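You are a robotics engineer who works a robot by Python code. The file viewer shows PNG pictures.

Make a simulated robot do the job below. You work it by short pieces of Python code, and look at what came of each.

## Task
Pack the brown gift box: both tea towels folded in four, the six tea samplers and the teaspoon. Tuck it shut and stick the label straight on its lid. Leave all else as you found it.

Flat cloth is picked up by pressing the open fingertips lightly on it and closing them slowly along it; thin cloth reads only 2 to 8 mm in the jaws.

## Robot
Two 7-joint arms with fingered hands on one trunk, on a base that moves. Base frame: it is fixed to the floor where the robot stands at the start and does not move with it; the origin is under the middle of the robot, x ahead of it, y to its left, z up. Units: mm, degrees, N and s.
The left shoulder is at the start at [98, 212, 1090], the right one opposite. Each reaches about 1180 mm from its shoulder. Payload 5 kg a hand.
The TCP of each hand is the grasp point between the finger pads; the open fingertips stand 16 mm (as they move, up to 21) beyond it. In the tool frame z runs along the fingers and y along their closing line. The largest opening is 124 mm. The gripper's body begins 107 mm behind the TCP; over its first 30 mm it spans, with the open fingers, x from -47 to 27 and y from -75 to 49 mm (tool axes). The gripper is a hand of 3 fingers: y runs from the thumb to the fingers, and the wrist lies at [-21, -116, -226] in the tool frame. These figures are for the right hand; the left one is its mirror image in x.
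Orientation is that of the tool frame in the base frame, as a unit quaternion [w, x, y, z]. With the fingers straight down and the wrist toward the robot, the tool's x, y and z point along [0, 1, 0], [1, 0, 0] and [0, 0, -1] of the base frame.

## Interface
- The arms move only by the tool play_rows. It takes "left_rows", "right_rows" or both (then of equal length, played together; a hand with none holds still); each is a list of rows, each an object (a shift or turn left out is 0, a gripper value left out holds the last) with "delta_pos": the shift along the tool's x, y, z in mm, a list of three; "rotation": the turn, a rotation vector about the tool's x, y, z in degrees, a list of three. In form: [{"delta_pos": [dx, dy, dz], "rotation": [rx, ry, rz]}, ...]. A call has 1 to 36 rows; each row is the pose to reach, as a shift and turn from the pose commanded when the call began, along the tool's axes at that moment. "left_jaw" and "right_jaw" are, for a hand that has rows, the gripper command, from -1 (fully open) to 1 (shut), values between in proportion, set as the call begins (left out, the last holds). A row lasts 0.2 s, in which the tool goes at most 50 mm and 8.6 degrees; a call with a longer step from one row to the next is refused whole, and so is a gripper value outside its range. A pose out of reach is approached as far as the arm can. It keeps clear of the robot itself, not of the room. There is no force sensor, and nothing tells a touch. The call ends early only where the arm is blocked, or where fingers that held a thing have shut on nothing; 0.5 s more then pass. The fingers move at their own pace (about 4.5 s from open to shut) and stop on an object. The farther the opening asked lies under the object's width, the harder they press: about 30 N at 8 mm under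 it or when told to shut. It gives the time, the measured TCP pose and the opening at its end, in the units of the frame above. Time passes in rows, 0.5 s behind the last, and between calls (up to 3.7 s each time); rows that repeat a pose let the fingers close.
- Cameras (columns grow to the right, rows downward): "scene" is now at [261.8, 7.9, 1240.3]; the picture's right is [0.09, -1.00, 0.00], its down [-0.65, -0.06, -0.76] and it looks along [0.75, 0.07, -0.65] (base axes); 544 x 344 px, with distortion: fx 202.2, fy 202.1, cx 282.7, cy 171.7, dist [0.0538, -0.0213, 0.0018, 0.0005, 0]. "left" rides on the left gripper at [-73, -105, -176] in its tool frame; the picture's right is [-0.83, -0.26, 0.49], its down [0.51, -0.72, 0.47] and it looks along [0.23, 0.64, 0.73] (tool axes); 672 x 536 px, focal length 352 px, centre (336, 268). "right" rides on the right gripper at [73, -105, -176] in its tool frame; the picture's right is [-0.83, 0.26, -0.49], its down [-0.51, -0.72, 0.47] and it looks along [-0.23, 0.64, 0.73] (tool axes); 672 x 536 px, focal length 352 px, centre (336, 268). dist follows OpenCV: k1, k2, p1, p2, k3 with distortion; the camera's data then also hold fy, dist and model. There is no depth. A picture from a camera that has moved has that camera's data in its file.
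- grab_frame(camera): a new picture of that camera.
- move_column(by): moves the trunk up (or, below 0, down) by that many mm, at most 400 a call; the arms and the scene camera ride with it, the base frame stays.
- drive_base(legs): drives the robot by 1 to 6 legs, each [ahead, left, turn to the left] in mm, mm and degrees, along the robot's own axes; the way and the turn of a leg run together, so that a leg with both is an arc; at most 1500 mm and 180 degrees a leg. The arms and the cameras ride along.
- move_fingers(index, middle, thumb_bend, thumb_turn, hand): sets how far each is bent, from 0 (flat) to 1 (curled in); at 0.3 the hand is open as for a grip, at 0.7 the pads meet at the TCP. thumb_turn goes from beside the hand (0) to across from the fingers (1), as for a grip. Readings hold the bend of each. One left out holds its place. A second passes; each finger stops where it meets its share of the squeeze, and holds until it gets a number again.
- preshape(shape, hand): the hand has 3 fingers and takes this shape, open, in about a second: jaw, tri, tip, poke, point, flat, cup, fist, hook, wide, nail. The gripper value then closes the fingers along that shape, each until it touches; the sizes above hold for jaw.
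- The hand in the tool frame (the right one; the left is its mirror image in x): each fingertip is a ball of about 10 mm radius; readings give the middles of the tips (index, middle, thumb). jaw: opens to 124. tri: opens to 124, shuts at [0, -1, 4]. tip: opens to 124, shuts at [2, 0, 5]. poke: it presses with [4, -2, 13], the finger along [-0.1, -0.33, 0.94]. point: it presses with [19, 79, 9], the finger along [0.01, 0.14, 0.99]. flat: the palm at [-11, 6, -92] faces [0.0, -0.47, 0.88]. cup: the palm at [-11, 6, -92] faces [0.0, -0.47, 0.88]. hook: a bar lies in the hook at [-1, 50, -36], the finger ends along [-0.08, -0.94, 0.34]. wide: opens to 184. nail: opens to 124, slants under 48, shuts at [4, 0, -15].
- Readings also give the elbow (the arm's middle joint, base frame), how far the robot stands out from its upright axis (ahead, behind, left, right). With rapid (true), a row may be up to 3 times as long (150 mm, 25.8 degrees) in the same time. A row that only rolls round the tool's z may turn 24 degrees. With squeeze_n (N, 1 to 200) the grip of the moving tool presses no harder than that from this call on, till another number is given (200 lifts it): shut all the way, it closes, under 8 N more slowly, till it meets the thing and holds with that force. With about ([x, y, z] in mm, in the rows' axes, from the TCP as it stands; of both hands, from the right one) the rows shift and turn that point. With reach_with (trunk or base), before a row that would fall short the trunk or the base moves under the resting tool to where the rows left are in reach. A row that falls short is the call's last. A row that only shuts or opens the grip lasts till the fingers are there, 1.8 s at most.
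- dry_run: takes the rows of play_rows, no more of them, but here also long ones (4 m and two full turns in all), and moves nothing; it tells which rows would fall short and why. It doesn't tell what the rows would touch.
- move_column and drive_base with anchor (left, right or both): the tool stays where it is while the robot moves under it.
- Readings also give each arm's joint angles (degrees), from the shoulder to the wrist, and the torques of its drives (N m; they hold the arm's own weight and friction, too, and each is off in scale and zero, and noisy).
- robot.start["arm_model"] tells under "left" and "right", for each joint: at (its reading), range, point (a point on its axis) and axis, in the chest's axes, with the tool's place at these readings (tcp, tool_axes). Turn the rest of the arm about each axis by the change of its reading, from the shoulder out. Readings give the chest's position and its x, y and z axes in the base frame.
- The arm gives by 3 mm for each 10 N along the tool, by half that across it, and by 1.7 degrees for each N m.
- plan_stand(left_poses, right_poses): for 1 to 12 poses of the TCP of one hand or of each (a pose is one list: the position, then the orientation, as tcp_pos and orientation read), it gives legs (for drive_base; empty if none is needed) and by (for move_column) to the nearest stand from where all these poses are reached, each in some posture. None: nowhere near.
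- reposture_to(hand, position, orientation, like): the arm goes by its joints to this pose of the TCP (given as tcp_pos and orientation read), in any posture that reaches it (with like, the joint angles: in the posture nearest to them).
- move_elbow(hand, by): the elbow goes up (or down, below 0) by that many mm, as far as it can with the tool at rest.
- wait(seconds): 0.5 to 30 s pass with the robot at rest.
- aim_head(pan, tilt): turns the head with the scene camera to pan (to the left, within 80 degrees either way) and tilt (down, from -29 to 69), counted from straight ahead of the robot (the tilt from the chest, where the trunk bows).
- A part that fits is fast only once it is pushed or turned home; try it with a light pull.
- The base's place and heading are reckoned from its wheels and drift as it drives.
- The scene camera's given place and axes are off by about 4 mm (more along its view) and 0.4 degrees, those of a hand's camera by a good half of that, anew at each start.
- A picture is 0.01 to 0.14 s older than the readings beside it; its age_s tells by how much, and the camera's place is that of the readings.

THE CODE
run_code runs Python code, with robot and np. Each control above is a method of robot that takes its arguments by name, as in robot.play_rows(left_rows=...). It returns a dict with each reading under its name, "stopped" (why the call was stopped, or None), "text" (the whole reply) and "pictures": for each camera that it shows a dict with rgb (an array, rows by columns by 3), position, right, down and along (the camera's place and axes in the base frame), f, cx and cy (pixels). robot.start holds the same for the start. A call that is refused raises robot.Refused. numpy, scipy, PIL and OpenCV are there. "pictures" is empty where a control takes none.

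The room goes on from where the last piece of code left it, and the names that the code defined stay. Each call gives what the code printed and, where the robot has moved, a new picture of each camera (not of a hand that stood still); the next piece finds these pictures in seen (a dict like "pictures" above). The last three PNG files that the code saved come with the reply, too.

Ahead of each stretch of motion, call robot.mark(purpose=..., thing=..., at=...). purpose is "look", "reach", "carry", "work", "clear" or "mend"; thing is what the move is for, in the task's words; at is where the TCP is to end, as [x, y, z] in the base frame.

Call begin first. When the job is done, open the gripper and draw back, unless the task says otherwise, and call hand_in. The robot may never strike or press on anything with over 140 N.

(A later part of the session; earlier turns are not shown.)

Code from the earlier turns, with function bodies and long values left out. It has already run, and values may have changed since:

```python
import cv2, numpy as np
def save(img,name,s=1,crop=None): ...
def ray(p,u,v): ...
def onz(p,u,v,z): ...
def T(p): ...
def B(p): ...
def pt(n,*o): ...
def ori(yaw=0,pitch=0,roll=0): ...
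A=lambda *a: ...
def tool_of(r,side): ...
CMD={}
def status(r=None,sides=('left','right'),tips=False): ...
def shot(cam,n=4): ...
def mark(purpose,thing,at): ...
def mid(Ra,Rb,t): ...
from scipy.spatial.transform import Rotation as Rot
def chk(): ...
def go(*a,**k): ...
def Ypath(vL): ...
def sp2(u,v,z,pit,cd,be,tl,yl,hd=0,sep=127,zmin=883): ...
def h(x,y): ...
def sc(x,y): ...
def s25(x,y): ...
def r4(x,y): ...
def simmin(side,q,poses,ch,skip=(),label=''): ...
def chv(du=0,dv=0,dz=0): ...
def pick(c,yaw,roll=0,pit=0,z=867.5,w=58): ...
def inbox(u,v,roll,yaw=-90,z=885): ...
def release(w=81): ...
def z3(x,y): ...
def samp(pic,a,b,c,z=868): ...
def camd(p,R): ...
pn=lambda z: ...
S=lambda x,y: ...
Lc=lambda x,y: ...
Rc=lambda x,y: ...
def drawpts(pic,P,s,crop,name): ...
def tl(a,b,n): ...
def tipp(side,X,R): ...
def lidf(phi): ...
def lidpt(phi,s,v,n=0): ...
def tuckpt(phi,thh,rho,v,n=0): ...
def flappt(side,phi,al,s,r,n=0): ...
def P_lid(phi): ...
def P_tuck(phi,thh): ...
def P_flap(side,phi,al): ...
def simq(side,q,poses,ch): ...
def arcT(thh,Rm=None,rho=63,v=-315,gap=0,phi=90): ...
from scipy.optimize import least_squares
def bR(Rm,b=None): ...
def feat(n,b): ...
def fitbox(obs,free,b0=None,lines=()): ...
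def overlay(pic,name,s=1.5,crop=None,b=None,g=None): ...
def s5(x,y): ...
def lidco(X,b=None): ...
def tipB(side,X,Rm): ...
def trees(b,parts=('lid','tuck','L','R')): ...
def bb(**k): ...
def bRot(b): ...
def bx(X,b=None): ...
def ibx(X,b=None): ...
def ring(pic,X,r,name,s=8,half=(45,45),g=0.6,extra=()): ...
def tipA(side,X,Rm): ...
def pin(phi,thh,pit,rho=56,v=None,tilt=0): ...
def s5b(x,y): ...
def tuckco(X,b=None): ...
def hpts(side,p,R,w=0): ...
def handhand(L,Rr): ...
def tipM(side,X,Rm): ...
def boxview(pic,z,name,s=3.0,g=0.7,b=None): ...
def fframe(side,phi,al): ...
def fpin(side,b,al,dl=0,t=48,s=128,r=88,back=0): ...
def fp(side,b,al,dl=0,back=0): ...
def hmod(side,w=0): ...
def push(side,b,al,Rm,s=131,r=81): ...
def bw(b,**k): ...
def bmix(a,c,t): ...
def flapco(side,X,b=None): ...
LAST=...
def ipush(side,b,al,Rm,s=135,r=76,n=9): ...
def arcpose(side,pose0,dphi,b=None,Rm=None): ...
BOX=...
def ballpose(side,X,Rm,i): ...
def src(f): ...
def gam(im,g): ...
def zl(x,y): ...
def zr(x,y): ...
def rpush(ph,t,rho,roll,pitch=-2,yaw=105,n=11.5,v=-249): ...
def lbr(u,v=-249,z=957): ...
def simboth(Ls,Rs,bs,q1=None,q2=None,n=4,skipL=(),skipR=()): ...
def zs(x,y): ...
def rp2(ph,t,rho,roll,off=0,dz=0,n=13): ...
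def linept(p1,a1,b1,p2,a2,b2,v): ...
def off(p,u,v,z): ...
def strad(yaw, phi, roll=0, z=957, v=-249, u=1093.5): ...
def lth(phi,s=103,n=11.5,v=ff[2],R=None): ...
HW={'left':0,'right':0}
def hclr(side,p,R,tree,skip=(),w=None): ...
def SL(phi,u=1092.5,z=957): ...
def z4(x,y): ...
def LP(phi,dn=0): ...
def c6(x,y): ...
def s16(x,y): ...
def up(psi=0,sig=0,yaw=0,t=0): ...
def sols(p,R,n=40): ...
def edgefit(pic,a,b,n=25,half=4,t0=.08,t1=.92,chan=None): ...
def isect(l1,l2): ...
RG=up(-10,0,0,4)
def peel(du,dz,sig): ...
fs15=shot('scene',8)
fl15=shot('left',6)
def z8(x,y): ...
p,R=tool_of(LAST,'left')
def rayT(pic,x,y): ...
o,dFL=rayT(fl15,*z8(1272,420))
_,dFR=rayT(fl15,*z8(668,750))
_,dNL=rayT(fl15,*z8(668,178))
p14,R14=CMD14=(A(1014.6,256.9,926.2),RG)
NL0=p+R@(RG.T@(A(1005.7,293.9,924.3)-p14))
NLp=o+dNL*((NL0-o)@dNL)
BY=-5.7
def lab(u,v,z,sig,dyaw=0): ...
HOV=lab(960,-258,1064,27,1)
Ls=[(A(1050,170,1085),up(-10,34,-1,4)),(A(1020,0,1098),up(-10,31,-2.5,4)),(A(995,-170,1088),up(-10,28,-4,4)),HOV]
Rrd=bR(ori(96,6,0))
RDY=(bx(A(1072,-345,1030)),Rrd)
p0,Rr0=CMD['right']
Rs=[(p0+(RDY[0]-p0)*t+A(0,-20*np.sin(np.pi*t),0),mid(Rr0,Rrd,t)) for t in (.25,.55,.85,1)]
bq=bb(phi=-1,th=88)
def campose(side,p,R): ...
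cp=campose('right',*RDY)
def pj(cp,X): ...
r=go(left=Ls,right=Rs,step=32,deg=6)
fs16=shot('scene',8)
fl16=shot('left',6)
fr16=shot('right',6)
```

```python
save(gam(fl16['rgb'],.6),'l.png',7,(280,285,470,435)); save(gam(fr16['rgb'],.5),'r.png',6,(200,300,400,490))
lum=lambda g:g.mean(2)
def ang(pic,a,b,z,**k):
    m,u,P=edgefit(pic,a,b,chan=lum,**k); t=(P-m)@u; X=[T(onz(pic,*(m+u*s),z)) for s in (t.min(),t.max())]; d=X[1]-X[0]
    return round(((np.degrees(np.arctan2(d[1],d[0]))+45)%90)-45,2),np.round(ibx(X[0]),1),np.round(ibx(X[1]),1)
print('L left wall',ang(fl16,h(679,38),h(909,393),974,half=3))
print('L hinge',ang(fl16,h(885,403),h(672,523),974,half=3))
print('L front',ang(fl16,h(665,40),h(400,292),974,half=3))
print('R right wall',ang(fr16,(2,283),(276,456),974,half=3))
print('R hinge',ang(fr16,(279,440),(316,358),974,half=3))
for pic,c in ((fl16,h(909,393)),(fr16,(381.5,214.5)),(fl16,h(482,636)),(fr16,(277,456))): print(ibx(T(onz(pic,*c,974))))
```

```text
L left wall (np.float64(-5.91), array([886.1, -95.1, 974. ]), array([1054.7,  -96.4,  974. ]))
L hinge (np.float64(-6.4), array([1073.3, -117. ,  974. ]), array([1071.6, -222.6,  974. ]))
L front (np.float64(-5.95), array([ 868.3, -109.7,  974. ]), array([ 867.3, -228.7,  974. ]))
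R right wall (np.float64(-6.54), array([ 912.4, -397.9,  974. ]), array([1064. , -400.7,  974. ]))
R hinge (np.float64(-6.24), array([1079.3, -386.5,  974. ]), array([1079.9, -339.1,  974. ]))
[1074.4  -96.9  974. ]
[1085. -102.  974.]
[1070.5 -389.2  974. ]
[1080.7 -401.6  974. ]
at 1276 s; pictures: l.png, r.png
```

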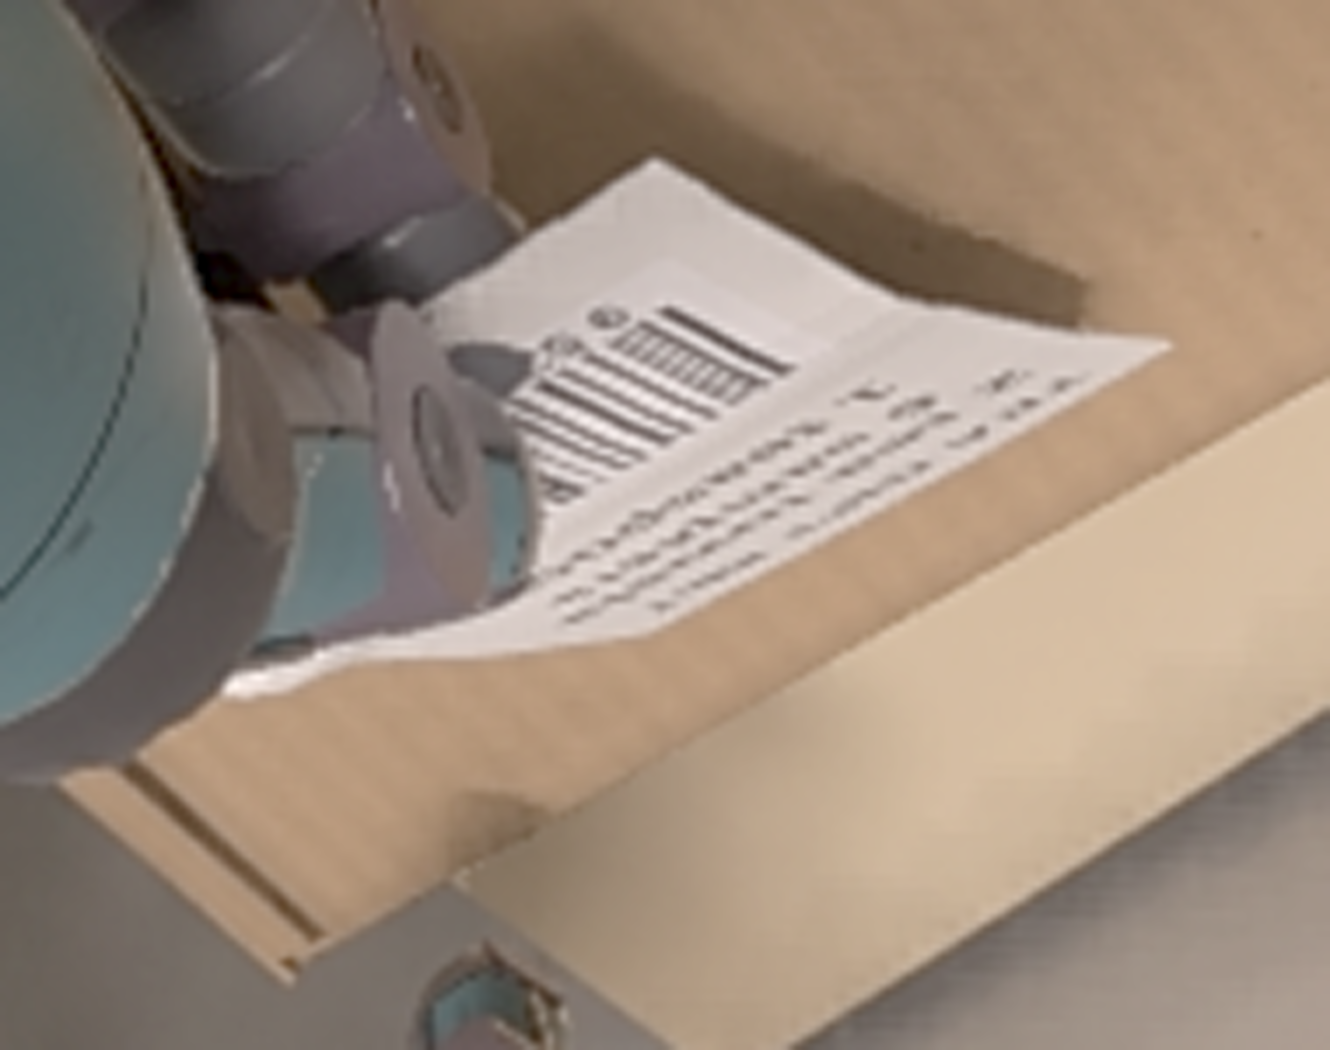

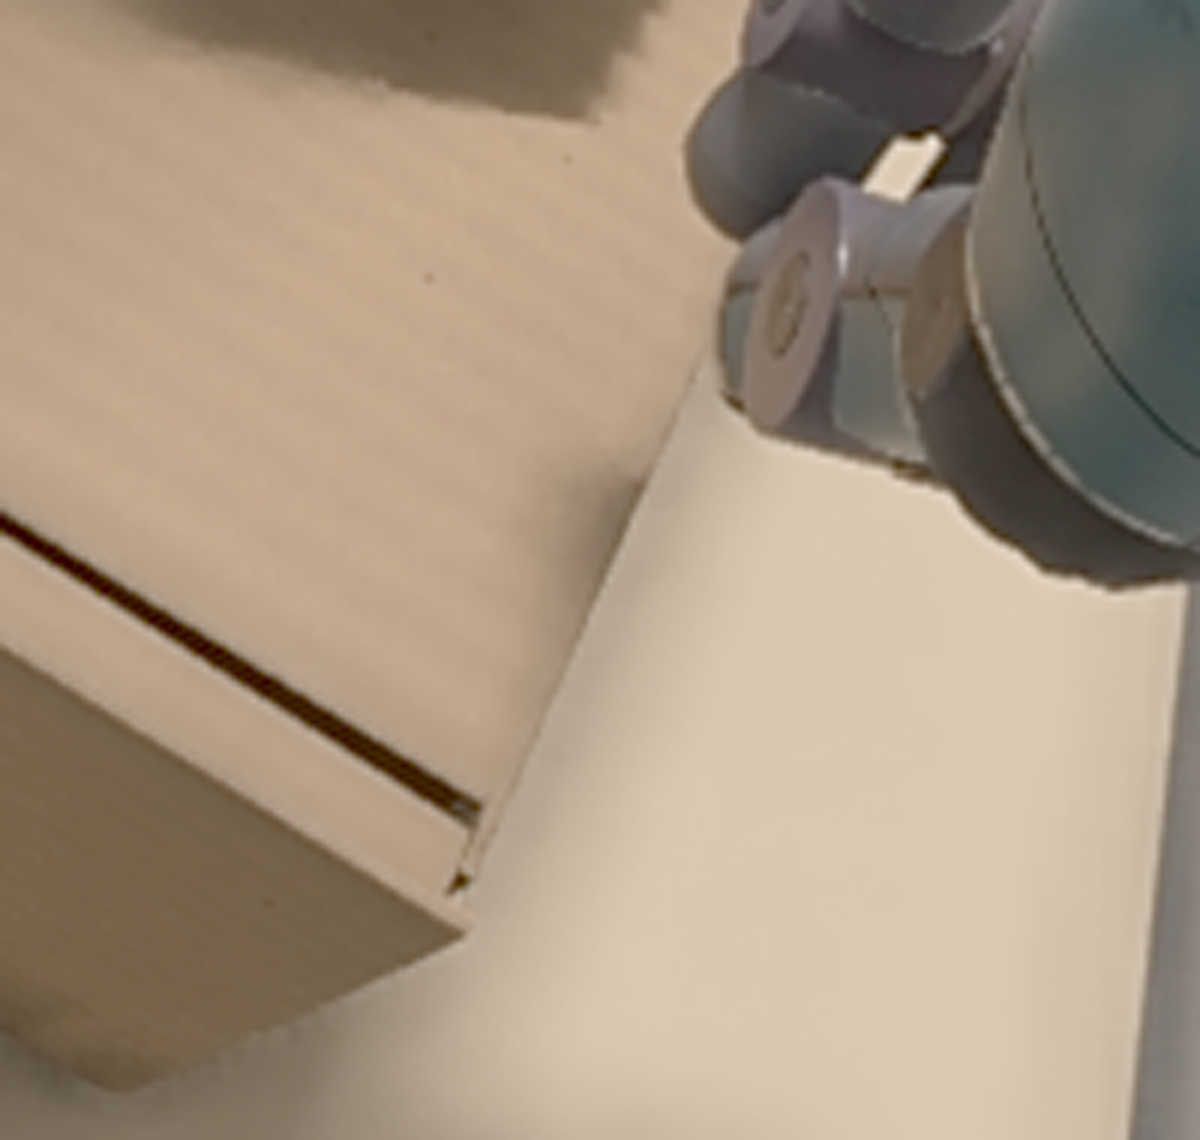

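```python
BOX.update(yaw=-6.15)
def z7(x,y): return (280+x/7-.5,285+y/7-.5)
def z6(x,y): return (200+x/6-.5,300+y/6-.5)
def z3(x,y): return (130+x/3-.5,70+y/3-.5)
def rayB(pic,x,y):
    o,d=rayT(pic,x,y); return ibx(o),bRot(BOX).T@d
def camfit(pic,pts_,lns=()):
    def f(x):
        r=[]; Rz=Rot.from_rotvec([0,0,np.radians(x[3])]).as_matrix()
        for X,c in pts_:
            o,d=rayB(pic,*c); d=Rz@d; Y=A(*X)-(o+x[:3]); r+=list(Y-d*(Y@d))
        for X1,X2,c in lns:
            o,d=rayB(pic,*c); d=Rz@d; nn=np.cross(d,A(*X2)-A(*X1)); r.append((A(*X1)-o-x[:3])@nn/np.linalg.norm(nn))
        return np.array(r+[x[3]*2])
    s=least_squares(f,np.zeros(4)); print(np.round(s.x,2),np.round(s.fun,1)); return s.x
cBL,cBR,cFL_,cFR_=(1083,-100,974),(1083,-397,974),(875,-100,974),(875,-397,974)
xl=camfit(fl16,[(cBL,h(910,393)),(cBR,z7(290,988)),(cFL_,h(679,37))],[(cFL_,cFR_,h(400,291)),(cFR_,cBR,z7(62,783))])
xr=camfit(fr16,[(cBL,z3(757,434)),(cBR,z6(466,935)),((1083,-397,850),z6(128,1095))],[(cFR_,cBR,z6(0,648)),(cFL_,cFR_,z3(0,280)),(cFL_,cFR_,z3(170,188))])
def triB(*obs):
    M=np.zeros((3,3)); bv=np.zeros(3); rs=[]
    for pic,x,c in obs:
        o,d=rayB(pic,*c); o=o+x[:3]; d=Rot.from_rotvec([0,0,np.radians(x[3])]).as_matrix()@d; m=np.eye(3)-np.outer(d,d); M+=m; bv+=m@o; rs.append((o,m))
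    X=np.linalg.solve(M,bv); return X,[round(np.linalg.norm(m@(X-o)),1) for o,m in rs]
FLb_,e1=triB((fl16,xl,z7(1175,344)),(fr16,xr,z3(631,503))); FRb_,e2=triB((fl16,xl,z7(648,634)),(fr16,xr,z3(532,677)))
KL,e3=triB((fl16,xl,z7(900,298)),(fr16,xr,z3(570,275))); 
print(FLb_,e1,FRb_,e2,KL,e3); d=FLb_-FRb_; print('width',np.linalg.norm(d),'yaw',np.degrees(np.arctan2(-d[0],d[1])),'roll',np.degrees(np.arcsin(d[2]/np.linalg.norm(d))))
p,R=tool_of(LAST,'left'); print('tcp in box',ibx(p)+xl[:3]); p,R=tool_of(LAST,'right'); print('rtcp in box',ibx(p)+xr[:3])
```

```text
[ 6.  -5.2  3.7  0.2] [ 1.  -1.   0.5  0.   0.5 -0.4 -1.7  0.3  0.1 -0.6 -0.3  0.4]
[ 0.1  2.6 -1.3 -0. ] [-0.2 -0.1 -0.3  0.8  0.7  0.5 -0.6 -1.2 -0.4 -0.6  0.3 -0.4 -0. ]
[1046.  -222.9 1001.4] [np.float64(0.6), np.float64(0.6)] [1046.2 -298.9  997.1] [np.float64(0.4), np.float64(0.4)] [ 993.3 -226.4 1051.6] [np.float64(1.8), np.float64(1.8)]
width 76.14802241270314 yaw 0.1438325826222972 roll 3.2092527500325136
tcp in box [ 964.9 -263.9 1068.3]
rtcp in box [1072.9 -341.1 1029.1]
at 1276 s; pictures: none, as the robot has not moved
```

```python
Rb=bR(np.eye(3)); pl,Rl=CMD['left']
Ec=(FLb_+FRb_)/2; pB=ibx(tool_of(LAST,'left')[0])+xl[:3]
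Rlev=Rot.from_euler('xz',[-3.2,-0.1],degrees=True).as_matrix()
Et=A(1040,-257,980)
pB2=Et+Rlev@(pB-Ec); print(pB,pB2)
P1=(pl+Rb@(pB2-pB),Rb@Rlev@Rb.T@Rl)
mark('carry','label',P1[0])
r=go(left=[P1],step=7,deg=2)
fl17=shot('left',6); fr17=shot('right',6)
save(gam(fl17['rgb'],.6),'l.png',7,(280,285,470,435)); save(gam(fr17['rgb'],.6),'r.png',5,(200,120,400,340))
```

```text
[ 964.9 -263.9 1068.3] [ 958.8 -256.  1049.1]
t 1277.8 stopped None base [381.6, -41.8, 21.1] chest [ 382.2 -114.2 1344. ]
left tcp [ 982.  -248.4 1044.6] err [-0.5  0.2 -0.2] [ 0.  -0.1 -0.1] w 0.0 elb [ 826.3  199.4 1430.2] q [ 118.    7. -112.  111.   70.  -57.  -89.] {'sign': (61, 'palm'), 'box': (61, 'knuckle'), 'wall': (329, 'thumb')}
at 1278 s; pictures: scene, left, l.png, r.png
```

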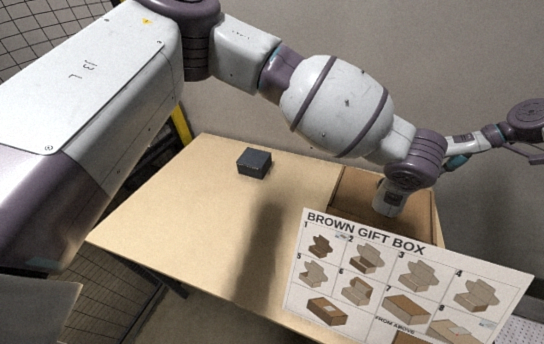

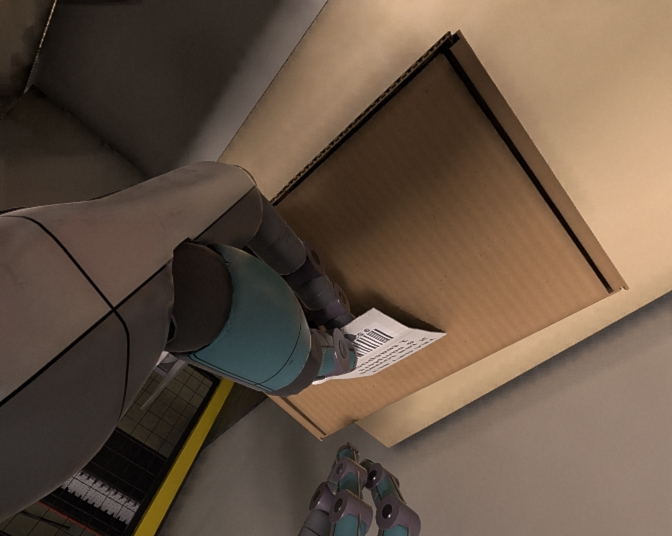

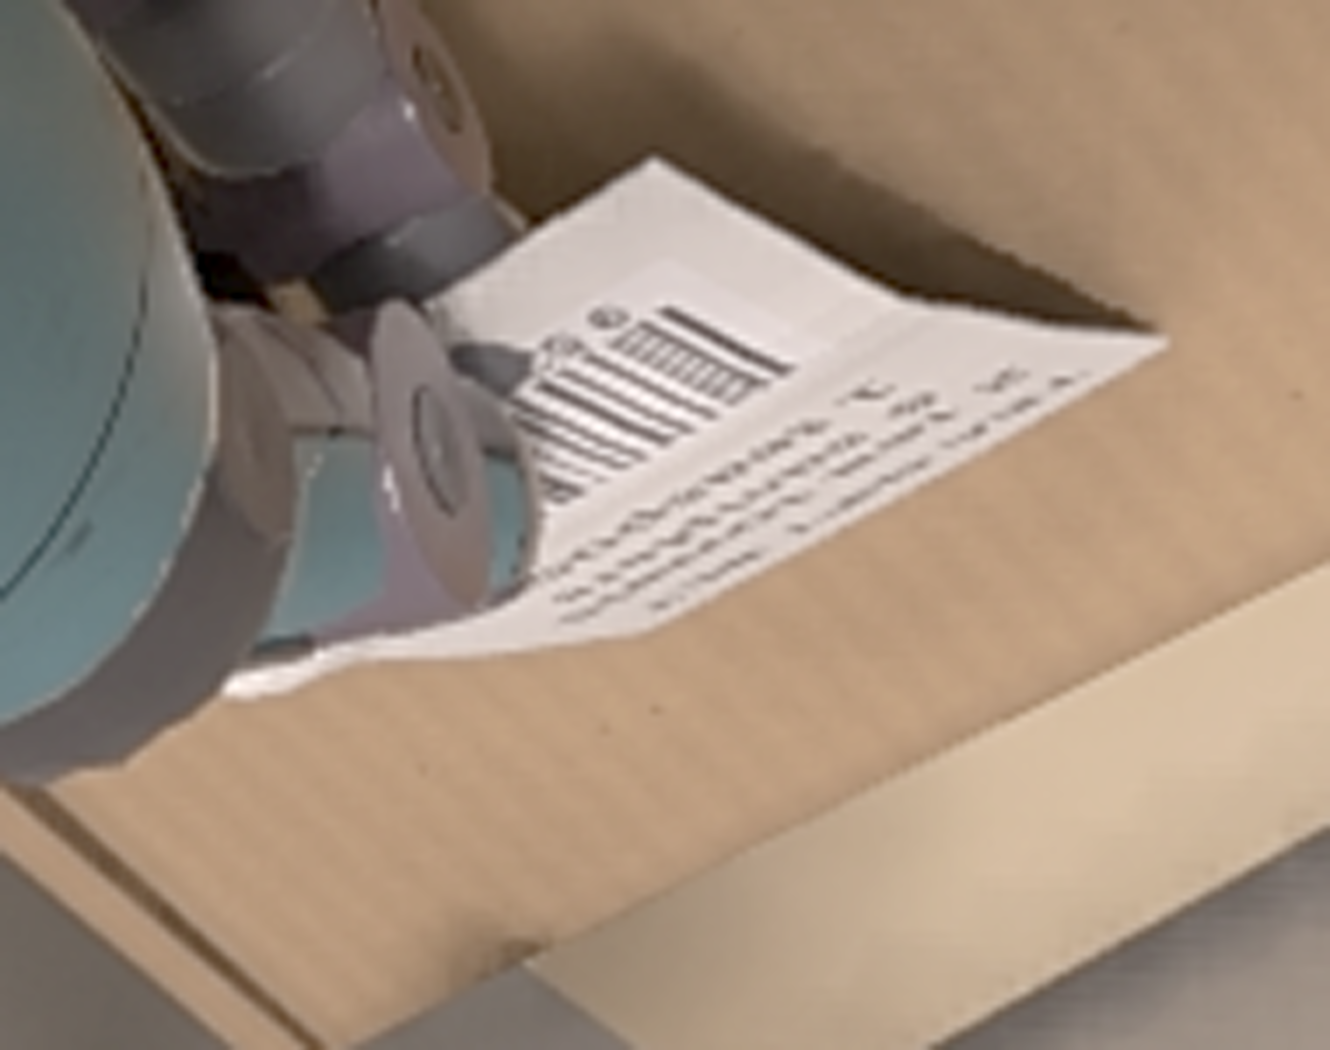

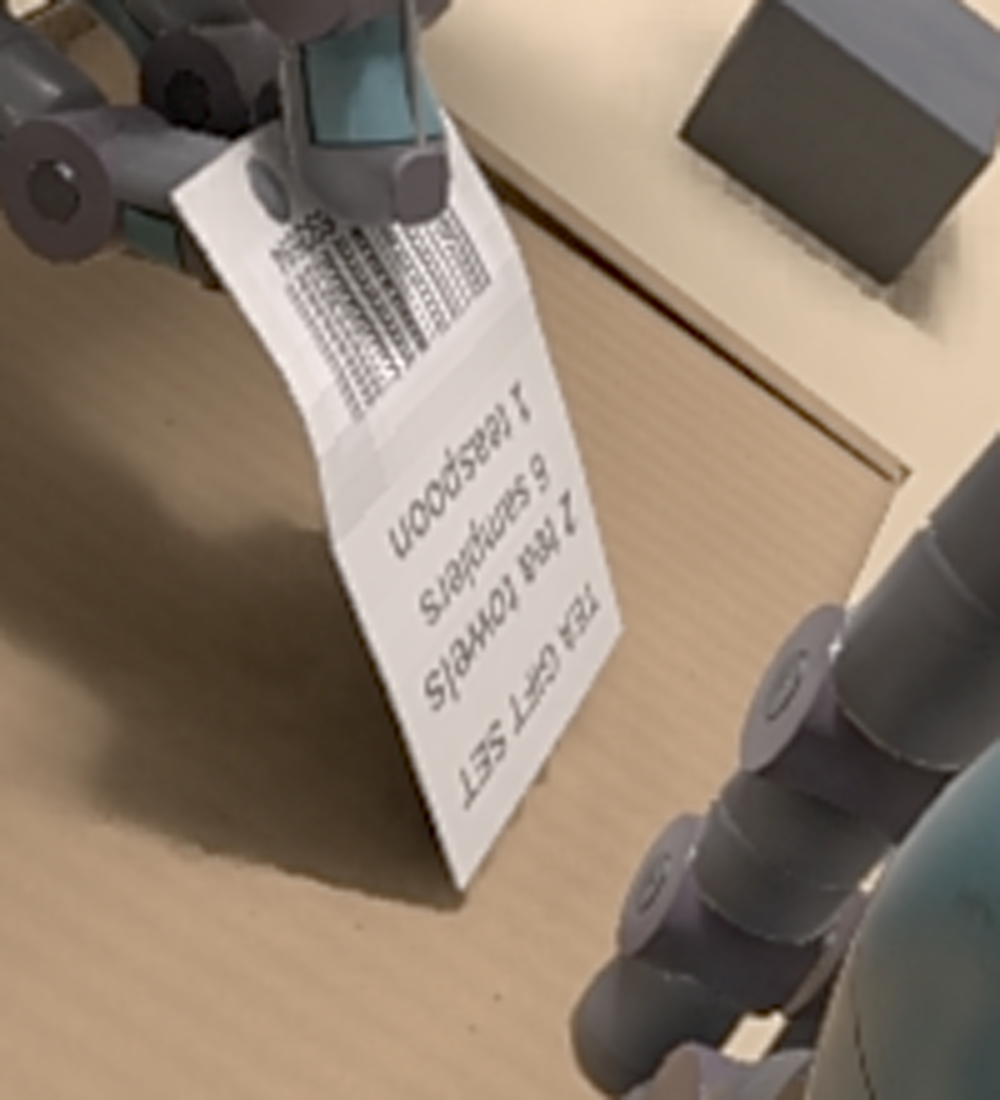

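```python
def z5(x,y): return (200+x/5-.5,120+y/5-.5)
xl2=camfit(fl17,[(cBL,(628.3,288.5)),(cBR,(321.3,441.5)),(cFL_,(459.5,29.5))],[(cFL_,cFR_,(272,201))])
for xx in (xl,xl2):
    FLb_,e1=triB((fl17,xx,z7(1171,341)),(fr17,xr,z5(623,631))); FRb_,e2=triB((fl17,xx,z7(648,630)),(fr17,xr,z5(461,893)))
    d=FLb_-FRb_; print(FLb_,e1,FRb_,e2,'width',np.linalg.norm(d),'yaw',np.degrees(np.arctan2(-d[0],d[1])),'roll',np.degrees(np.arcsin(d[2]/np.linalg.norm(d))))
    print(' kinkL',triB((fl17,xx,z7(925,305)),(fr17,xr,z5(530,290))),' nearR',triB((fl17,xx,z7(222,690)),(fr17,xr,z5(172,193))))
print('tcp',ibx(tool_of(LAST,'left')[0])+xl[:3])
# right edge of the label, in the plane v=-295
for c in ((172,193),(255,330),(300,410),(320,462),(335,545),(400,725),(461,893)):
    o,d=rayB(fr17,*z5(*c)); o=o+xr[:3]; print(np.round(o+d*(FRb_[1]-o[1])/d[1],1),end=' ')
```

```text
[ 5.8 -4.5  3.4  0.1] [ 0.4 -0.5  0.3  0.   0.3 -0.3 -0.9  0.2  0.  -0.4  0.2]
[1040.7 -219.4  978.3] [np.float64(0.8), np.float64(0.8)] [1040.  -295.   978.6] [np.float64(0.4), np.float64(0.4)] width 75.63593325849662 yaw -0.5276479974561319 roll -0.22909940076356372
 kinkL (array([ 991.1, -219.5, 1026.7]), [np.float64(1.4), np.float64(1.4)])  nearR (array([ 961.7, -285.3, 1053.9]), [np.float64(8.5), np.float64(8.5)])
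[1040.7 -218.8  977.8] [np.float64(0.9), np.float64(0.9)] [1040.  -294.6  978. ] [np.float64(0.5), np.float64(0.5)] width 75.75921242867818 yaw -0.5371655200800002 roll -0.1779363463477133
 kinkL (array([ 991. , -218.9, 1026.3]), [np.float64(1.5), np.float64(1.5)])  nearR (array([ 961.5, -284.8, 1053.5]), [np.float64(8.5), np.float64(8.5)])
tcp [ 959.5 -255.4 1048.3]
[ 955.9 -294.6 1056.7] [ 972.2 -294.6 1046.9] [ 982.  -294.6 1040.5] [ 987.6 -294.6 1035.1] [ 995.  -294.6 1024.3] [1016.8 -294.6 1002.2] [1040.3 -294.6  978.4]
at 1278 s; pictures: none, as the robot has not moved
```

```python
pl,Rl=CMD['left']; pB=ibx(tool_of(LAST,'left')[0])+xl[:3]; E=A(1040.3,-257,973)
def lay(X,hh,ds):
    Rz=Rot.from_euler('z',0.3,degrees=True).as_matrix()
    q=E+Rz@A(-X,pB[1]-E[1],hh); return pl+Rb@(q-pB),Rb@Rz@Rot.from_euler('y',ds,degrees=True).as_matrix()@Rb.T@Rl
Ls=[lay(80.8,70,0),lay(88,58,0),lay(93,45,1),lay(95.5,34,3),lay(95,26,6)]
Rpr=bR(ori(96,6,-4))
def rt(u,v,z,R=None): return bx(A(u,v,z)-xr[:3]),(Rpr if R is None else R)
p0,Rr0=CMD['right']
Rs=[rt(1072,-339,1029,Rr0),rt(1067,-328,1028,Rr0),rt(1053,-305,1023,mid(Rr0,Rpr,.4)),rt(1035,-279,1013,mid(Rr0,Rpr,.8)),rt(1020,-260,1003)]
simboth(Ls,Rs,[bq]*5)
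print([np.round(Rb.T@Rpr@np.array(t),1) for t in LAST['right_fingertips']])
mark('carry','label',Ls[-1][0])
r=go(left=Ls,right=Rs,step=11,deg=3)
fl18=shot('left',6); fr18=shot('right',6)
save(gam(fl18['rgb'],.6),'l.png',4,(250,230,560,500)); save(gam(fr18['rgb'],.6),'r.png',3,(100,130,500,500))
```

```text
0 [ 982 -249 1040] [1090 -352 1030] [ 118    7 -112  111   69  -57  -88] [ 97  66 -90  89 127 -62 -70] {'lbox': (43, 'tip'), 'lcard': (60, 'palm'), 'lsign': (62, 'palm'), 'rbox': (38, 'ttip')}
1 [ 975 -248 1028] [1086 -340 1029] [ 117    6 -113  112   68  -57  -87] [ 97  66 -90  91 127 -61 -69] {'lbox': (31, 'tip'), 'lcard': (52, 'palm'), 'lsign': (50, 'palm'), 'rbox': (37, 'mtip')}
2 [ 970 -248 1015] [1075 -316 1024] [ 116    6 -113  112   68  -56  -87] [ 97  66 -91  95 124 -57 -66] {'lbox': (18, 'tip'), 'lcard': (47, 'palm'), 'lsign': (44, 'palm'), 'rbox': (33, 'tip')}
3 [ 968 -247 1004] [1060 -288 1014] [ 115    6 -114  111   70  -56  -88] [ 97  66 -92  99 121 -52 -63] {'lbox': (7, 'tip'), 'lcard': (47, 'palm'), 'lsign': (44, 'palm'), 'rbox': (23, 'tip'), 'hands': (60, 'ttip', 'dip')}
4 [ 968 -248  996] [1047 -268 1004] [ 115    6 -113  109   74  -56  -92] [ 96  66 -93 102 118 -49 -60] {'lbox': (-1, 'tip'), 'lcard': (48, 'palm'), 'lsign': (46, 'palm'), 'rbox': (13, 'tip'), 'arms': (60,), 'hands': (42, 'ttip', 'd0')}
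[array([-9. ,  5.6, -5.8]), array([14.6,  7.3, -2.1]), array([ 2.5, -7.9, -3.1])]
t 1280.5 stopped None base [381.6, -41.9, 21.0] chest [ 381.4 -114.2 1344.5]
left tcp [ 968.2 -247.8  996.1] err [-0.1 -0.3  0.5] [-0.2  0.   0. ] w 0.0 elb [ 831.5  194.  1401.9] q [ 115.    6. -113.  109.   74.  -56.  -91.] {'box': (24, 'knuckle'), 'sign': (51, 'palm'), 'wall': (333, 'thumb')}
right tcp [1046.7 -268.2 1003.9] err [-0.1 -0.4 -0.4] [-0.2  0.1  0.1] w 0.0 elb [ 729.6 -697.7 1302.9] q [ 97.  66. -94. 102. 118. -49. -60.] {'box': (86, 'knuckle'), 'sign': (130, 'fore'), 'wall': (190, 'fore')}
at 1280 s; pictures: scene, right, left, l.png, r.png
```

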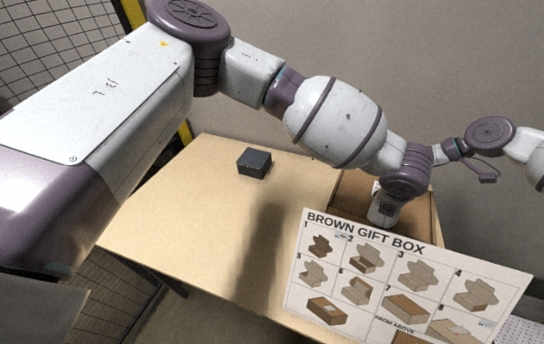

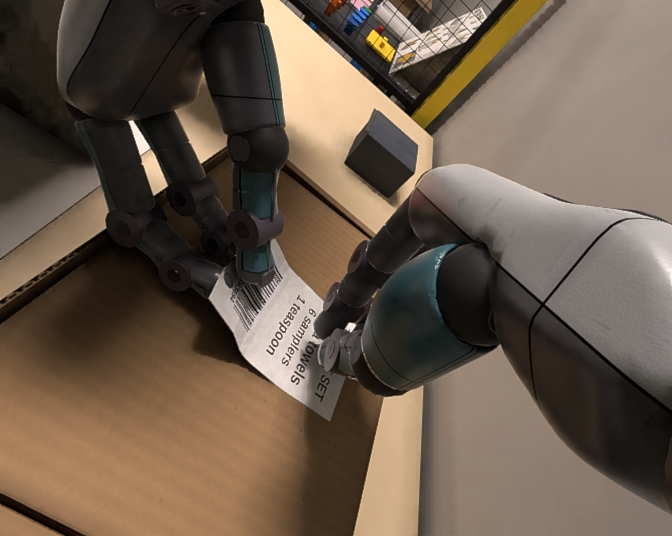

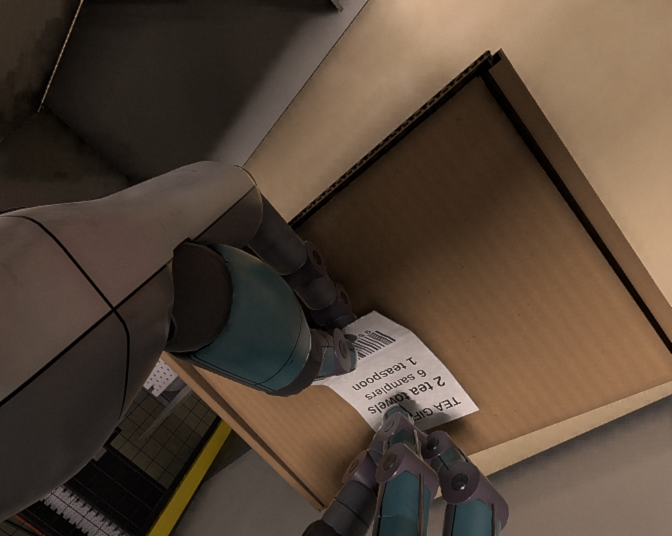

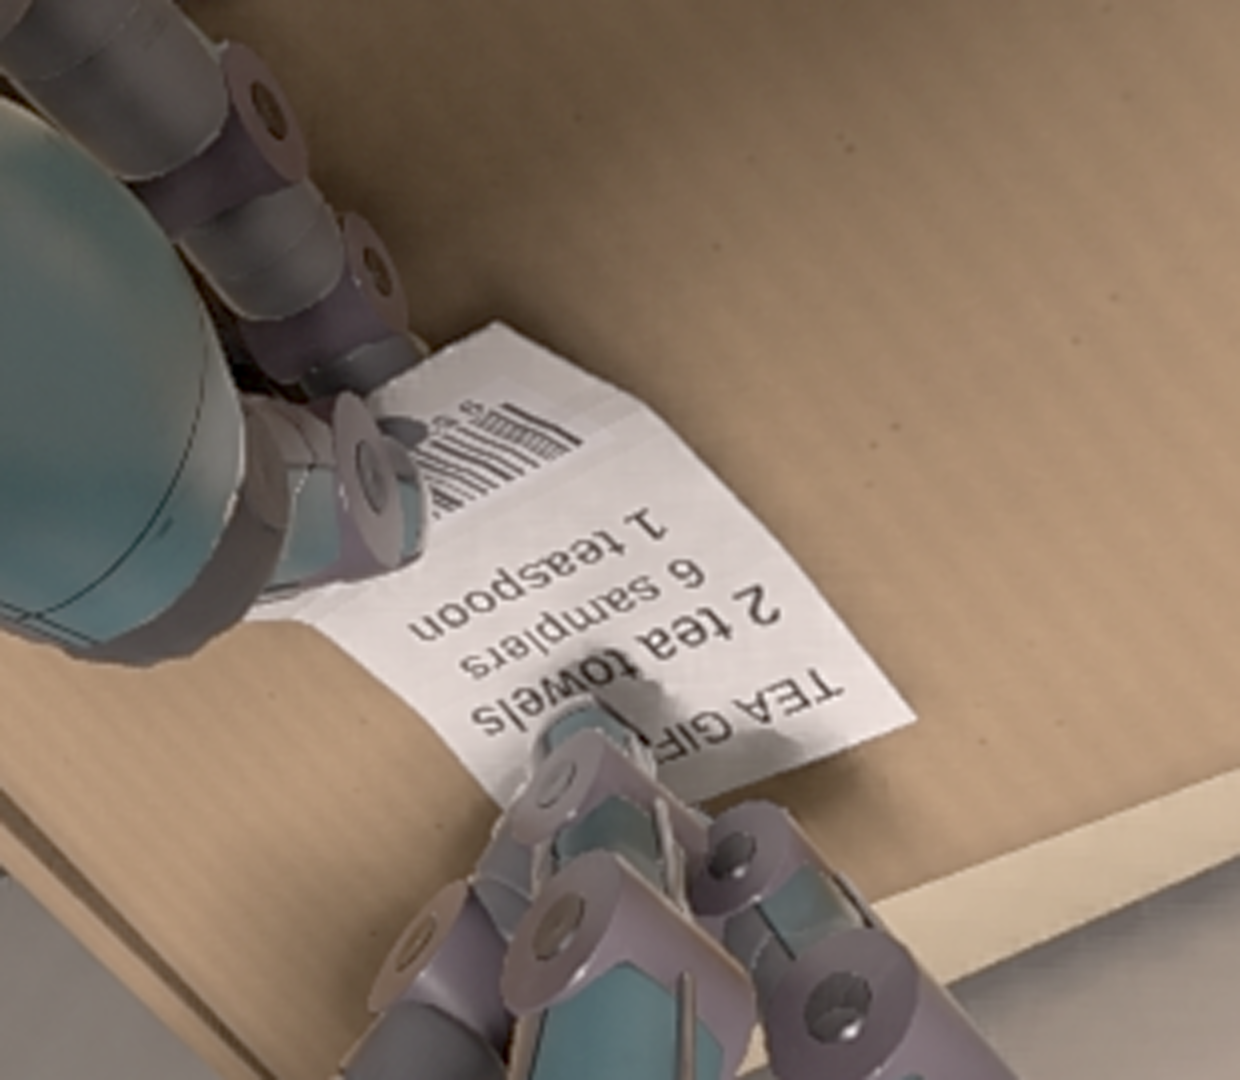

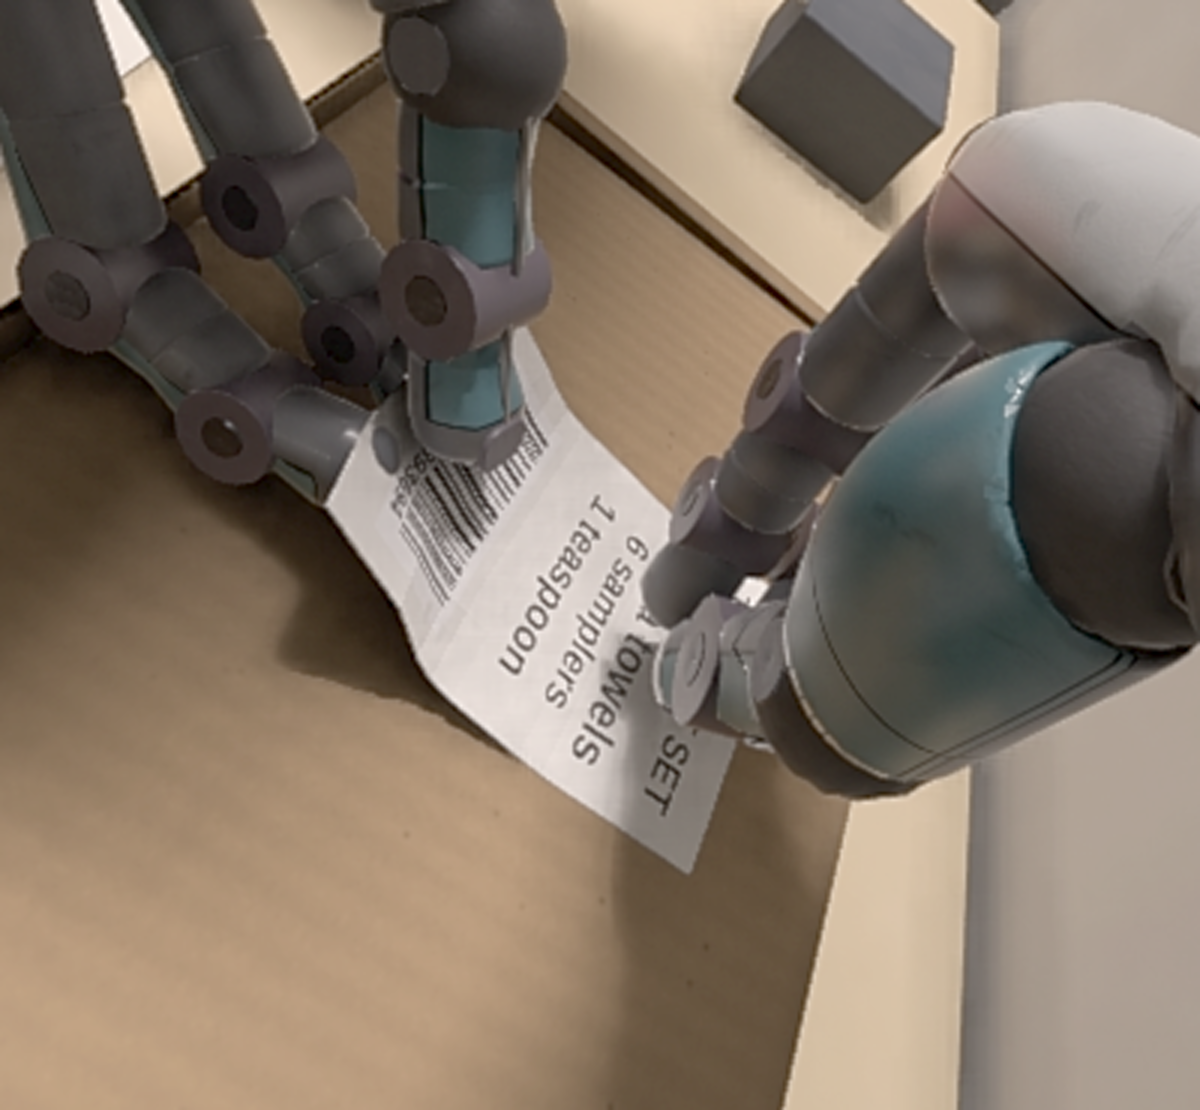

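```python
def angB(pic,x,a,b,z,**k):
    m,u,P=edgefit(pic,a,b,**k); t=(P-m)@u; X=[]
    for s in (t.min(),t.max()):
        o,d=rayB(pic,*(m+u*s)); o=o+x[:3]; d=Rot.from_rotvec([0,0,np.radians(x[3])]).as_matrix()@d
        zz=z; Y=o+d*(z-o[2])/d[2]
        if z<974: zz=974-(1082-Y[0])*0.028; Y=o+d*(zz-o[2])/d[2]
        X.append(Y)
    d=X[1]-X[0]; return round(float((np.degrees(np.arctan2(d[1],d[0]))+45)%90-45),2),np.round(X[0],1),np.round(X[1],1)
def a4(x,y): return (250+x/4-.5,230+y/4-.5)
def a3(x,y): return (100+x/3-.5,130+y/3-.5)
print('L far',angB(fl18,xl,a4(917,718),a4(700,803),973,half=3))
print('L left',angB(fl18,xl,a4(917,718),a4(790,550),973,half=3))
print('L hinge',angB(fl18,xl,a4(1235,770),a4(885,901),974,half=3))
print('L wall',angB(fl18,xl,(502,49),(670,315),974,half=3))
print('R far',angB(fr18,xr,a3(691,873),a3(733,745),973,half=3))
print('R right',angB(fr18,xr,a3(691,873),a3(530,765),973,half=3))
print('R hinge',angB(fr18,xr,a3(848,815),a3(783,1105),974,half=3))
```

```text
L far (-2.86, array([1049.4, -224.1,  973.1]), array([1047.6, -259.5,  973. ]))
L left (-0.81, array([1045.9, -220.8,  973. ]), array([1013.9, -220.3,  972.1]))
L hinge (-0.19, array([1080.7, -188.8,  974. ]), array([1080.5, -241.6,  974. ]))
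L wall (-0.0, array([ 887.9, -101.1,  974. ]), array([1018.9, -101.1,  974. ]))
R far (-1.38, array([1045.8, -290.2,  973. ]), array([1046.4, -263.6,  973. ]))
R right (-1.07, array([1042.2, -293.1,  972.9]), array([1007.7, -292.5,  971.9]))
R hinge (-0.32, array([1080. , -265.1,  974. ]), array([1079.7, -317.8,  974. ]))
at 1280 s; pictures: none, as the robot has not moved
```

```python
pl,Rl=CMD['left']; pB=ibx(pl)+xl[:3]; Ef=A(1030,-257,973); Rz=Rot.from_euler('z',1.0,degrees=True).as_matrix()
pB2=Ef+Rz@(pB-Ef)+A(-3.5,0,0); P2=(pl+Rb@(pB2-pB),Rb@Rz@Rb.T@Rl); print(pB,pB2)
Rpr=bR(ori(96,7.5,5)); print([np.round(Rb.T@Rpr@np.array(t),1) for t in LAST['right_fingertips']])
Ls=[P2,P2,P2]; Rs=[rt(1020,-257,997),rt(1020,-257,989),rt(1020,-257,983.5)]
simboth(Ls,Rs,[bq]*3)
mark('work','label',Rs[-1][0])
r=go(left=Ls,right=Rs,step=4,deg=4,hold=1)
status(r,tips=True)
fl19=shot('left',6); fr19=shot('right',6)
save(gam(fl19['rgb'],.6),'l.png',4,(250,230,560,500)); save(gam(fr19['rgb'],.6),'r.png',3,(100,130,500,500))
```

```text
[ 945.8 -256.   999.2] [ 942.3 -257.5  999.2]
[array([-9.9,  5.5, -4.3]), array([14. ,  7.6, -4.3]), array([ 2.1, -7.8, -3.5])]
0 [ 965 -249  996] [1047 -265  998] [ 115    6 -113  109   73  -56  -90] [ 96  62 -93  96 126 -56 -62] {'lbox': (-1, 'tip'), 'lcard': (50, 'palm'), 'lsign': (47, 'palm'), 'rbox': (7, 'mtip'), 'arms': (64,), 'hands': (43, 'ttip', 'd0')}
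1 [ 965 -249  996] [1047 -265  990] [ 115    6 -113  109   73  -56  -90] [ 95  62 -93  95 126 -55 -63] {'lbox': (-1, 'tip'), 'lcard': (50, 'palm'), 'lsign': (47, 'palm'), 'rbox': (-1, 'mtip'), 'hands': (46, 'ttip', 'd0')}
2 [ 965 -249  996] [1047 -265  985] [ 115    6 -113  109   73  -56  -90] [ 95  62 -93  95 126 -55 -63] {'lbox': (-1, 'tip'), 'lcard': (50, 'palm'), 'lsign': (47, 'palm'), 'rbox': (-6, 'mtip'), 'hands': (46, 'ttip', 'd0')}
t 1282.5 stopped None base [381.6, -41.8, 21.1] chest [ 380.9 -113.9 1344.4]
left tcp [ 963.8 -248.9  995.7] err [-0.9 -0.3  0.1] [-0.2  0.  -0.1] w 0.0 elb [ 832.   191.8 1401. ] q [ 115.    6. -113.  109.   73.  -56.  -90.] {'box': (24, 'knuckle'), 'sign': (46, 'palm'), 'wall': (338, 'thumb')}
right tcp [1047.4 -264.5  987.5] err [0.3 0.3 2.7] [ 0.  -0.1  0.1] w 0.0 elb [ 749.6 -679.1 1287.2] q [ 94.  62. -92.  95. 126. -55. -63.] {'box': (68, 'thumb'), 'sign': (135, 'fore'), 'wall': (155, 'fore')}
t 1282.5 stopped None base [381.6, -41.8, 21.1] chest [ 380.9 -113.9 1344.4]
left tcp [ 963.8 -248.9  995.7] err [-0.9 -0.3  0.1] [-0.2  0.  -0.1] w 0.0 elb [ 832.   191.8 1401. ] q [ 115.    6. -113.  109.   73.  -56.  -90.] {'box': (24, 'knuckle'), 'sign': (46, 'palm'), 'wall': (338, 'thumb')}
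   tips [[-9.3, 6.7, 5.5], [16.0, 9.8, 5.2], [-0.7, -7.3, 3.7]] bend [0.7, 0.7, 0.7, 1.0] tau [35.48, 2.11, 16.49, -1.84, -0.53, -0.44, -0.16]
right tcp [1047.4 -264.5  987.5] err [0.3 0.3 2.7] [ 0.  -0.1  0.1] w 0.0 elb [ 749.6 -679.1 1287.2] q [ 94.  62. -92.  95. 126. -55. -63.] {'box': (68, 'thumb'), 'sign': (135, 'fore'), 'wall': (155, 'fore')}
   tips [[7.7, 6.3, 4.4], [-15.0, 3.0, 3.2], [-0.5, -5.1, 2.0]] bend [0.71, 0.72, 0.71, 1.0] tau [27.65, 6.82, 16.58, -0.2, 0.47, -0.09, -0.04]
at 1282 s; pictures: scene, right, left, l.png, r.png
```

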